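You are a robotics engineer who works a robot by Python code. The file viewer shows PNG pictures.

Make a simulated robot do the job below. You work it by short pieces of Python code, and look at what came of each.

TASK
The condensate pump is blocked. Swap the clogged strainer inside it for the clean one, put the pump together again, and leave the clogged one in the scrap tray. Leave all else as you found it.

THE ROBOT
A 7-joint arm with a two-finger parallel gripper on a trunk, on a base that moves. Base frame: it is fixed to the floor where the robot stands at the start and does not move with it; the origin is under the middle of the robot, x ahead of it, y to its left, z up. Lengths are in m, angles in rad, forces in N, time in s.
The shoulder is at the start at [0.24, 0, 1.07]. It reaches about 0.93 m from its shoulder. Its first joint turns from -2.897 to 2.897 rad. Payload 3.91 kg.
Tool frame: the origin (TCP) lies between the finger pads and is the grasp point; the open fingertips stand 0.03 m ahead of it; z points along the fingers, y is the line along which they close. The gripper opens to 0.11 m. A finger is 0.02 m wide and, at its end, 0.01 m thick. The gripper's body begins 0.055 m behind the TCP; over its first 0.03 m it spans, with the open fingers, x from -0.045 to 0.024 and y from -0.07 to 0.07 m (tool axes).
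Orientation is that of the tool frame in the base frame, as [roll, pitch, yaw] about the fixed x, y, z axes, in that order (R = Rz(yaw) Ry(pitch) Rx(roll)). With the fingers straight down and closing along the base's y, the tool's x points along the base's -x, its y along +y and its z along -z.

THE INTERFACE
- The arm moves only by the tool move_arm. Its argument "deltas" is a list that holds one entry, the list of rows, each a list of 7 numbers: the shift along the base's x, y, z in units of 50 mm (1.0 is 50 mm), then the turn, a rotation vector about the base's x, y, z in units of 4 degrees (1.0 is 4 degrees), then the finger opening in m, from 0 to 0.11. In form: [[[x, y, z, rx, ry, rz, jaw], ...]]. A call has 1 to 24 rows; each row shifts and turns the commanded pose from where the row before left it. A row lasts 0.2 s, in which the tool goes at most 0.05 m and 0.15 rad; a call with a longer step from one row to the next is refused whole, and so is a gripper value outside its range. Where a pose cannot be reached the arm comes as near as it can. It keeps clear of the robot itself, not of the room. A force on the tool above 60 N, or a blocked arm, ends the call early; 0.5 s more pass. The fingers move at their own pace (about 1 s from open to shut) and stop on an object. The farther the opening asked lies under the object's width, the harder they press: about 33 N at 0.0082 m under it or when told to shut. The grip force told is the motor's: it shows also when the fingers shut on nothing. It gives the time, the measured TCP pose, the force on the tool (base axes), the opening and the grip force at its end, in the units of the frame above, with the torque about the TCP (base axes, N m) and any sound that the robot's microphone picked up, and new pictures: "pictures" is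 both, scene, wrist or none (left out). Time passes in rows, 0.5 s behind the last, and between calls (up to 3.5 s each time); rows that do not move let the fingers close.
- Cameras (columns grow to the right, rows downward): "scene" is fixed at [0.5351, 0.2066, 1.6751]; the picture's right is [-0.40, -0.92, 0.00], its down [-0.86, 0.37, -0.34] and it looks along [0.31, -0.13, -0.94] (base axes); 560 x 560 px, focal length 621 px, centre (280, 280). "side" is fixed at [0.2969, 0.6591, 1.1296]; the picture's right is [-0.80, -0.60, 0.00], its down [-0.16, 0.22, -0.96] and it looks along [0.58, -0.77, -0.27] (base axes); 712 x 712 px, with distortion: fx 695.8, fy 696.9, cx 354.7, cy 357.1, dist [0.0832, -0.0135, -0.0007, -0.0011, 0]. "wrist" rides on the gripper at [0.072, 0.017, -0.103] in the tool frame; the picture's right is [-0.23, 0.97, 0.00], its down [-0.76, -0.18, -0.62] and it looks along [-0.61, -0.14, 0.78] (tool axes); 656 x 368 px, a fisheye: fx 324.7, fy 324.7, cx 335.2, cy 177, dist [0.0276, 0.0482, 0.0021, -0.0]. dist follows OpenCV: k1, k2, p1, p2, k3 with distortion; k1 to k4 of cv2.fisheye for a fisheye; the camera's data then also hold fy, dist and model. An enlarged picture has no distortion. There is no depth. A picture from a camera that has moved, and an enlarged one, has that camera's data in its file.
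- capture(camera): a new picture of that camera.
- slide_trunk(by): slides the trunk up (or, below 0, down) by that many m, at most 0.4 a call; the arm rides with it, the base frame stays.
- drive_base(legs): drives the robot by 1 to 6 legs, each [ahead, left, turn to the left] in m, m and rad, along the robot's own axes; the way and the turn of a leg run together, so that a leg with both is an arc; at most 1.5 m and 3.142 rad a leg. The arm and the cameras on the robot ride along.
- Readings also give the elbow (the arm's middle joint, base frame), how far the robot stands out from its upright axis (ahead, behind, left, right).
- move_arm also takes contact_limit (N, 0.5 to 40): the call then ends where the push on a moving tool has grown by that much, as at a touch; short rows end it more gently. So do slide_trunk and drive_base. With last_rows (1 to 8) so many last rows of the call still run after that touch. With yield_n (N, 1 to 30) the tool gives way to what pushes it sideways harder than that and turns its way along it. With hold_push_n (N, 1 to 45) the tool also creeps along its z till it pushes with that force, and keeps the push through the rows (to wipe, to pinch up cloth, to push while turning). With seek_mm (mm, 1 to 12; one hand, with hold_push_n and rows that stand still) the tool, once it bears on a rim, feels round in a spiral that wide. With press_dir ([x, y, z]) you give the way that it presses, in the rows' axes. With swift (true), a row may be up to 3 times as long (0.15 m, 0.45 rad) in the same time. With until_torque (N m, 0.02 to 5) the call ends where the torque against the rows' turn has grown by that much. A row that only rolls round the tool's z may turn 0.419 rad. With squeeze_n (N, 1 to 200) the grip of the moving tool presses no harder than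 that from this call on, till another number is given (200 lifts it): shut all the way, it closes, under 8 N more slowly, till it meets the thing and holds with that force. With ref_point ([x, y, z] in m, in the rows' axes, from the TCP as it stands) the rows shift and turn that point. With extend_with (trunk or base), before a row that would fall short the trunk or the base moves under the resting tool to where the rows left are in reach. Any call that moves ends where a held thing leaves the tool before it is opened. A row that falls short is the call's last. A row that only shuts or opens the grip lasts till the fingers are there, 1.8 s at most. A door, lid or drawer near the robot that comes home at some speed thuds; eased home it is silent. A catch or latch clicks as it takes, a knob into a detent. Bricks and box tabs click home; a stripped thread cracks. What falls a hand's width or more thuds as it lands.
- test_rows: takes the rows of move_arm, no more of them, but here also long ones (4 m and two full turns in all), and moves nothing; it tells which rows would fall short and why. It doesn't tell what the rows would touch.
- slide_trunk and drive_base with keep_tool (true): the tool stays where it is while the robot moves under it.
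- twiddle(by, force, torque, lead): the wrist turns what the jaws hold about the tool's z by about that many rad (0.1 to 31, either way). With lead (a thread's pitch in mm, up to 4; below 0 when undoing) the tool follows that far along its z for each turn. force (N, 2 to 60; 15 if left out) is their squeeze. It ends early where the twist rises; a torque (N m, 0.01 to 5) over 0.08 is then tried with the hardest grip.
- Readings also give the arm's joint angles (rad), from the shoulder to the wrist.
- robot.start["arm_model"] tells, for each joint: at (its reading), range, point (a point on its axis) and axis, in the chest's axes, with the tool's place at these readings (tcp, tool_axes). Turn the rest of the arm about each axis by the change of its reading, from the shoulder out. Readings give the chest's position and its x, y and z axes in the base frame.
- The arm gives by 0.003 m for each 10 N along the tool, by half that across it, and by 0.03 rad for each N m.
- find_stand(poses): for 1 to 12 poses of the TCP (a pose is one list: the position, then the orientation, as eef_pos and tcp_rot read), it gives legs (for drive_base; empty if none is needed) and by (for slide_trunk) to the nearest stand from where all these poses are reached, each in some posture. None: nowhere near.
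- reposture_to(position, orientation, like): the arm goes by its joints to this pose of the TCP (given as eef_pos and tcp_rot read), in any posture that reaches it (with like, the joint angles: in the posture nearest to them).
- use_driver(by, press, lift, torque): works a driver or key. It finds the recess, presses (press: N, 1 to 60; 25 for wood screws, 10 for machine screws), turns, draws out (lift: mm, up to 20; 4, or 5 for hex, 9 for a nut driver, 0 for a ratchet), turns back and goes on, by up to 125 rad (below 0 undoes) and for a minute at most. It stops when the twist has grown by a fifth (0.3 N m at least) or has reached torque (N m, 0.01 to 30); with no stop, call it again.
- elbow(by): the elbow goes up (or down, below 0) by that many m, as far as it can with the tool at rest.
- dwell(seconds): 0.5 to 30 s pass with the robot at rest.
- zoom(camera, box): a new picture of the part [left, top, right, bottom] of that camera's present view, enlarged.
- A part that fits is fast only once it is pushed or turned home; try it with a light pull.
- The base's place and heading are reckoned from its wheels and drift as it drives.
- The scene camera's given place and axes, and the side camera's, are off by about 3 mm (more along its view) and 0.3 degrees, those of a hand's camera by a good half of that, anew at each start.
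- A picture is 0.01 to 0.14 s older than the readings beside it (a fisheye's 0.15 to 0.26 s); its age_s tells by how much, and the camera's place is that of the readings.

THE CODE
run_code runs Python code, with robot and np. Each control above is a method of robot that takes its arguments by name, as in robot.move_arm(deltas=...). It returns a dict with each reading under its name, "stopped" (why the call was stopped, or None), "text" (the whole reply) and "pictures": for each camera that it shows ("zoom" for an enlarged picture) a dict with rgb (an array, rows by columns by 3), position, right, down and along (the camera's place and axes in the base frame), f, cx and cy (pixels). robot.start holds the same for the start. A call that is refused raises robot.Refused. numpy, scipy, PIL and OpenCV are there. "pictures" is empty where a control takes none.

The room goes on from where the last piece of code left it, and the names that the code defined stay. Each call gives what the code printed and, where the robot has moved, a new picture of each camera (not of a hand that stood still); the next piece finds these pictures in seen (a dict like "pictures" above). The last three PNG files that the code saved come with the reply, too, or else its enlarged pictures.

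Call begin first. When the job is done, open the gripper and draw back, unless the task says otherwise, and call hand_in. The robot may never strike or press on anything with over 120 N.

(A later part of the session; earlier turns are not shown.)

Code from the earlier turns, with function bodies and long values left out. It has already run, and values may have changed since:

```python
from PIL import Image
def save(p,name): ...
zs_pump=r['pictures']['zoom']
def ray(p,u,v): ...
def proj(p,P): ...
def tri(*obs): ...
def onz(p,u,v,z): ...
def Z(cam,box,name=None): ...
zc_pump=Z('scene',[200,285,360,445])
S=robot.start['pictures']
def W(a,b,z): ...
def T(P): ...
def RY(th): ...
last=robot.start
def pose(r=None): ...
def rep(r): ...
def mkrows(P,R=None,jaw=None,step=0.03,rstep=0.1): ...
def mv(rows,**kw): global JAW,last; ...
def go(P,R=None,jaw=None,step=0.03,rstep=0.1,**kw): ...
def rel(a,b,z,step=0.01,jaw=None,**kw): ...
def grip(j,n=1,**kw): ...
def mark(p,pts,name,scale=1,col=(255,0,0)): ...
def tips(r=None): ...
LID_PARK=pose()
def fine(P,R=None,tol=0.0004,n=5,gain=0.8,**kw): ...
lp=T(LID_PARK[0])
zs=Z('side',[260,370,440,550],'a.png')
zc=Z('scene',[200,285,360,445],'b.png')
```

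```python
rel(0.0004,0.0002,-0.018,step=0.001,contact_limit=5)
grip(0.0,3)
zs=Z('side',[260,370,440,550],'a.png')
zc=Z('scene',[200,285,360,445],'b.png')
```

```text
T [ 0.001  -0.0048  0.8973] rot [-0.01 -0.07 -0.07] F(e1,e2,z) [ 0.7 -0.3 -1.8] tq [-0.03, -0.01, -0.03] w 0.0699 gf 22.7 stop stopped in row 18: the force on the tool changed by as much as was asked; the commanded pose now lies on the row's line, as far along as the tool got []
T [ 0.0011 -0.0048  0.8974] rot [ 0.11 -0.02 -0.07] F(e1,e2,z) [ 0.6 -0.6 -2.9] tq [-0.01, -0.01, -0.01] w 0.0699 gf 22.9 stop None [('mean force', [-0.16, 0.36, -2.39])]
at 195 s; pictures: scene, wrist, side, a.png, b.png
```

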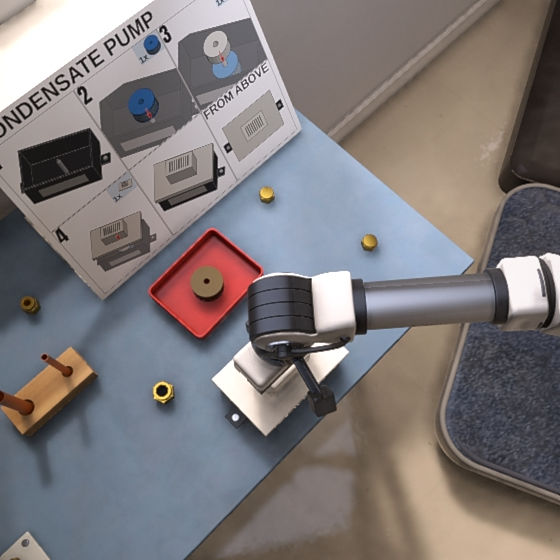

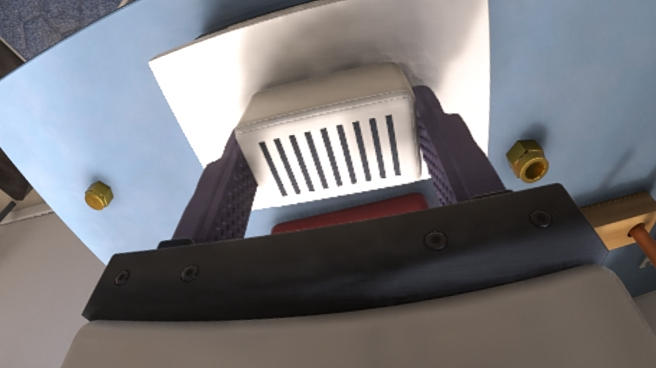

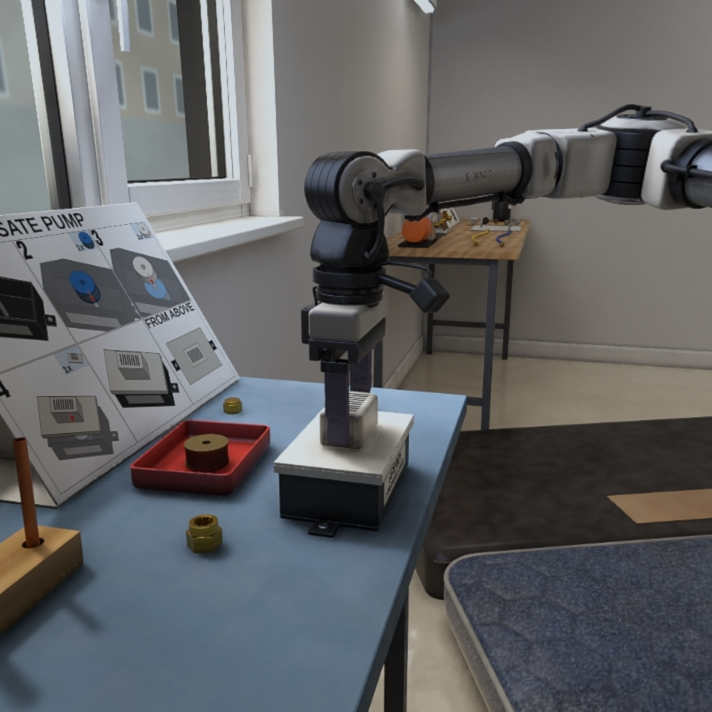

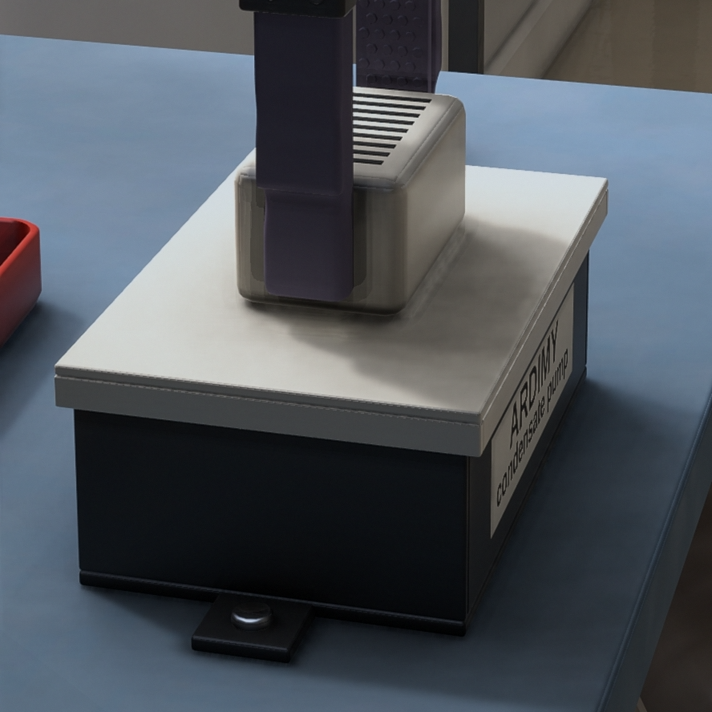

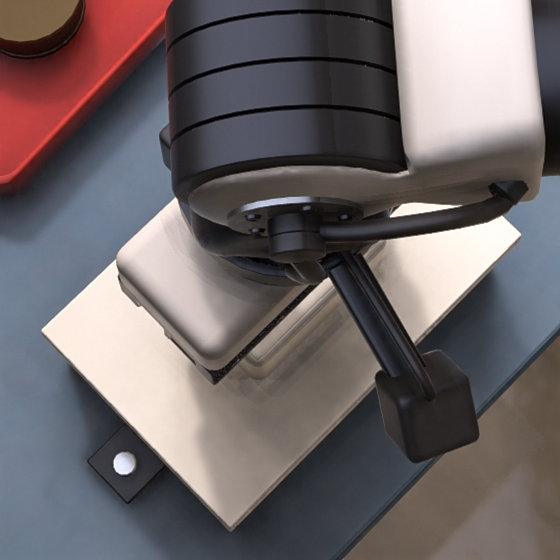

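```python
rel(0,0,-0.0008); grip(0.0,3)
grip(0.10)
rel(0,0,0.05,step=0.008); rel(0,0,0.09,step=0.02,jaw=0.11)
go(np.array([0.60,-0.16,1.05]),step=0.03)
zs=Z('side',[260,370,440,550],'a.png')
zc=Z('scene',[200,285,360,445],'b.png')
n=robot.capture(camera='scene')['pictures']['scene']
Image.fromarray(np.hstack([S['scene']['rgb'],n['rgb']]).astype(np.uint8)).save('c.png')
print(last['text'])
```

```text
T [ 0.0012 -0.0047  0.8973] rot [-0.01 -0.07 -0.07] F(e1,e2,z) [-1.7 -0.4  2.4] tq [0.21, 0.23, 0.1] w 0.0699 gf 22.7 stop None []
T [ 0.0011 -0.0048  0.8973] rot [-0.01 -0.07 -0.07] F(e1,e2,z) [ 0.1 -0.6 -0.8] tq [0.13, -0.07, -0.06] w 0.0699 gf 23.0 stop None [('mean force', [-0.2, 0.02, -0.86])]
T [ 0.0018 -0.0063  0.8952] rot [-0.01 -0.07 -0.07] F(e1,e2,z) [-0.3  1.3  0.3] tq [0.01, 0.0, 0.04] w 0.0999 gf 0.2 stop None [('mean force', [0.0, 0.21, 0.38])]
T [ 0.     -0.006   0.9452] rot [-0.01 -0.07 -0.07] F(e1,e2,z) [-0.4 -0.7  0.8] tq [0.0, 0.03, -0.01] w 0.0999 gf 0.0 stop None []
T [ 0.0012 -0.0042  1.0362] rot [-0.01 -0.07 -0.07] F(e1,e2,z) [ 0.2 -0.7 -0.1] tq [0.02, -0.04, 0.01] w 0.11 gf 0.1 stop None []
T [-0.1974 -0.2454  1.0501] rot [-0.01 -0.07 -0.07] F(e1,e2,z) [-0.5  0.8 -0.3] tq [0.02, 0.01, 0.0] w 0.11 gf 0.0 stop None []
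clock: 202.8
eef_pos: [0.5982, -0.1626, 1.0501]
tcp_rot: [-3.141, 0.001, -2.771]
ft_force: [-0.8, 0.6, -0.3]
ft_torque: [0.02, 0.01, 0.0]
gripper_width: 0.11
finger_force: 0.0
joint angles: [1.491, 1.785, -1.185, 2.049, -1.196, 1.799, -2.869]
elbow: [0.2991, -0.346, 1.1593]
joints allow a turn about the tool's z of: [1.047, -0.175]
trunk travel left (down, up): [-0.584, 0.099]
robot x, y, heading: [0.0026, 0.0015, -0.002]
stands out: [0.649, 0.34, 0.34, 0.417]
chest position: [0.1406, 0.0004, 1.0694]
chest axes: [[1.0, 0.0001, -0.0001], [-0.0001, 1.0, 0.0], [0.0001, 0.0, 1.0]]
at 203 s; pictures: scene, wrist, side, a.png, b.png, c.png
```

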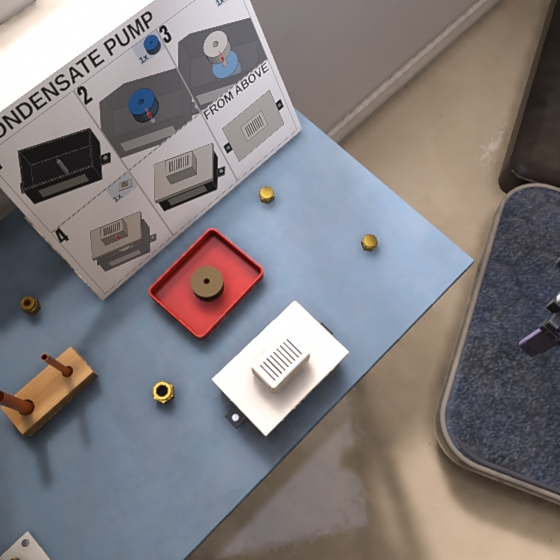

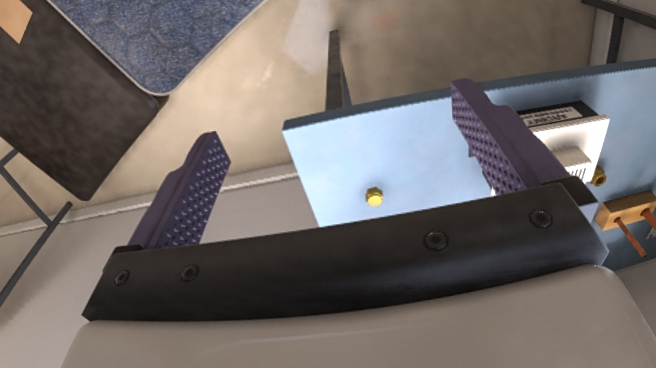

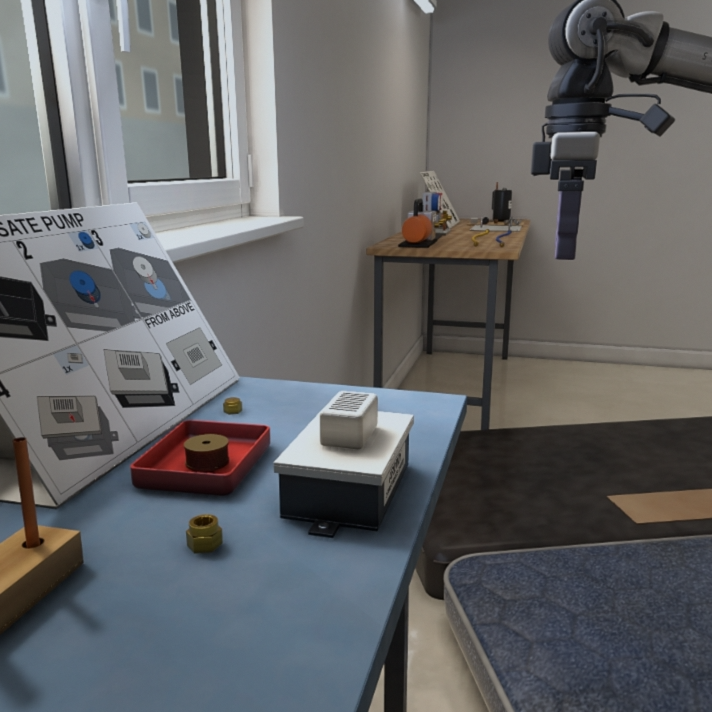

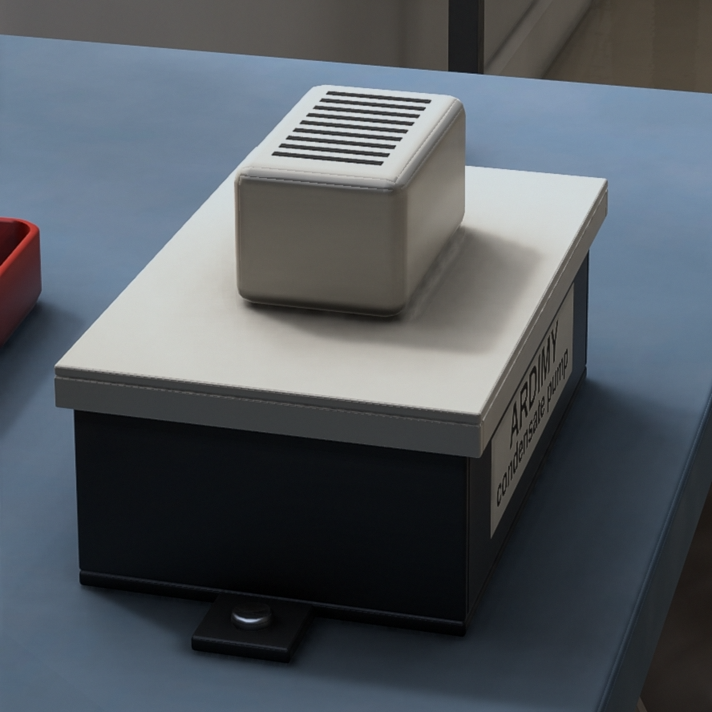

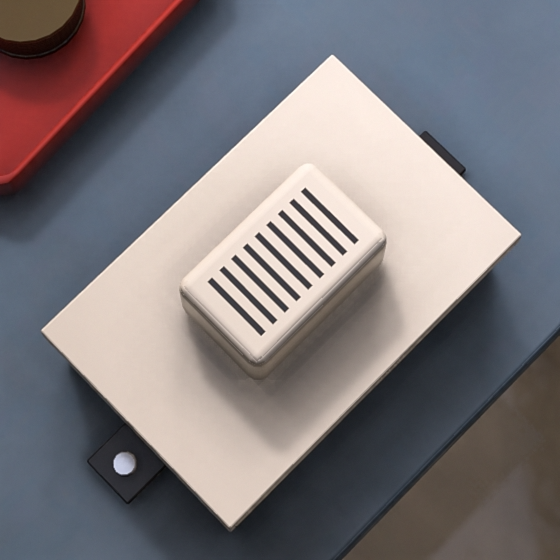

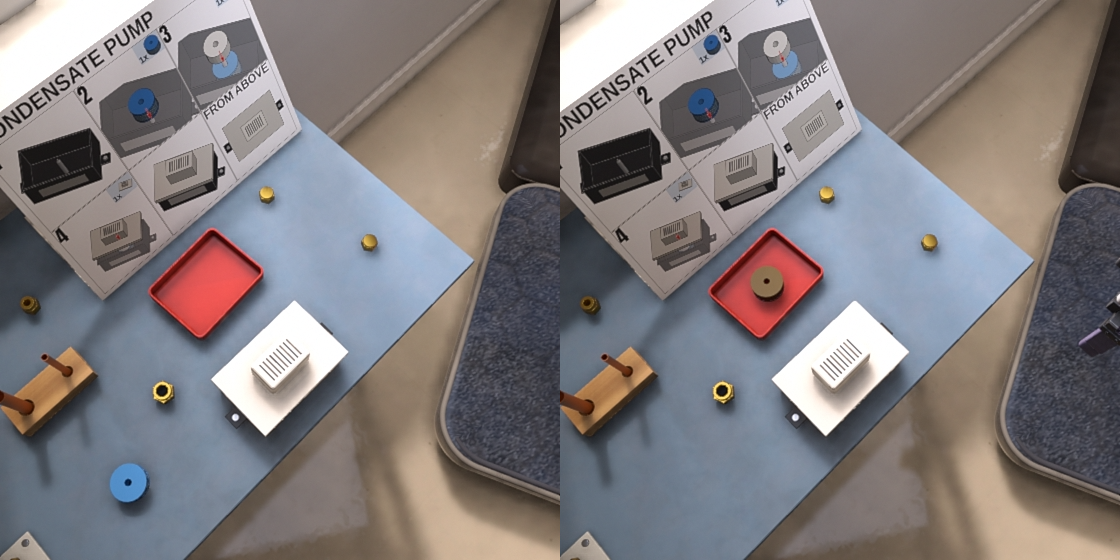

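Request:
hand_in()

```text
Handed in.
```

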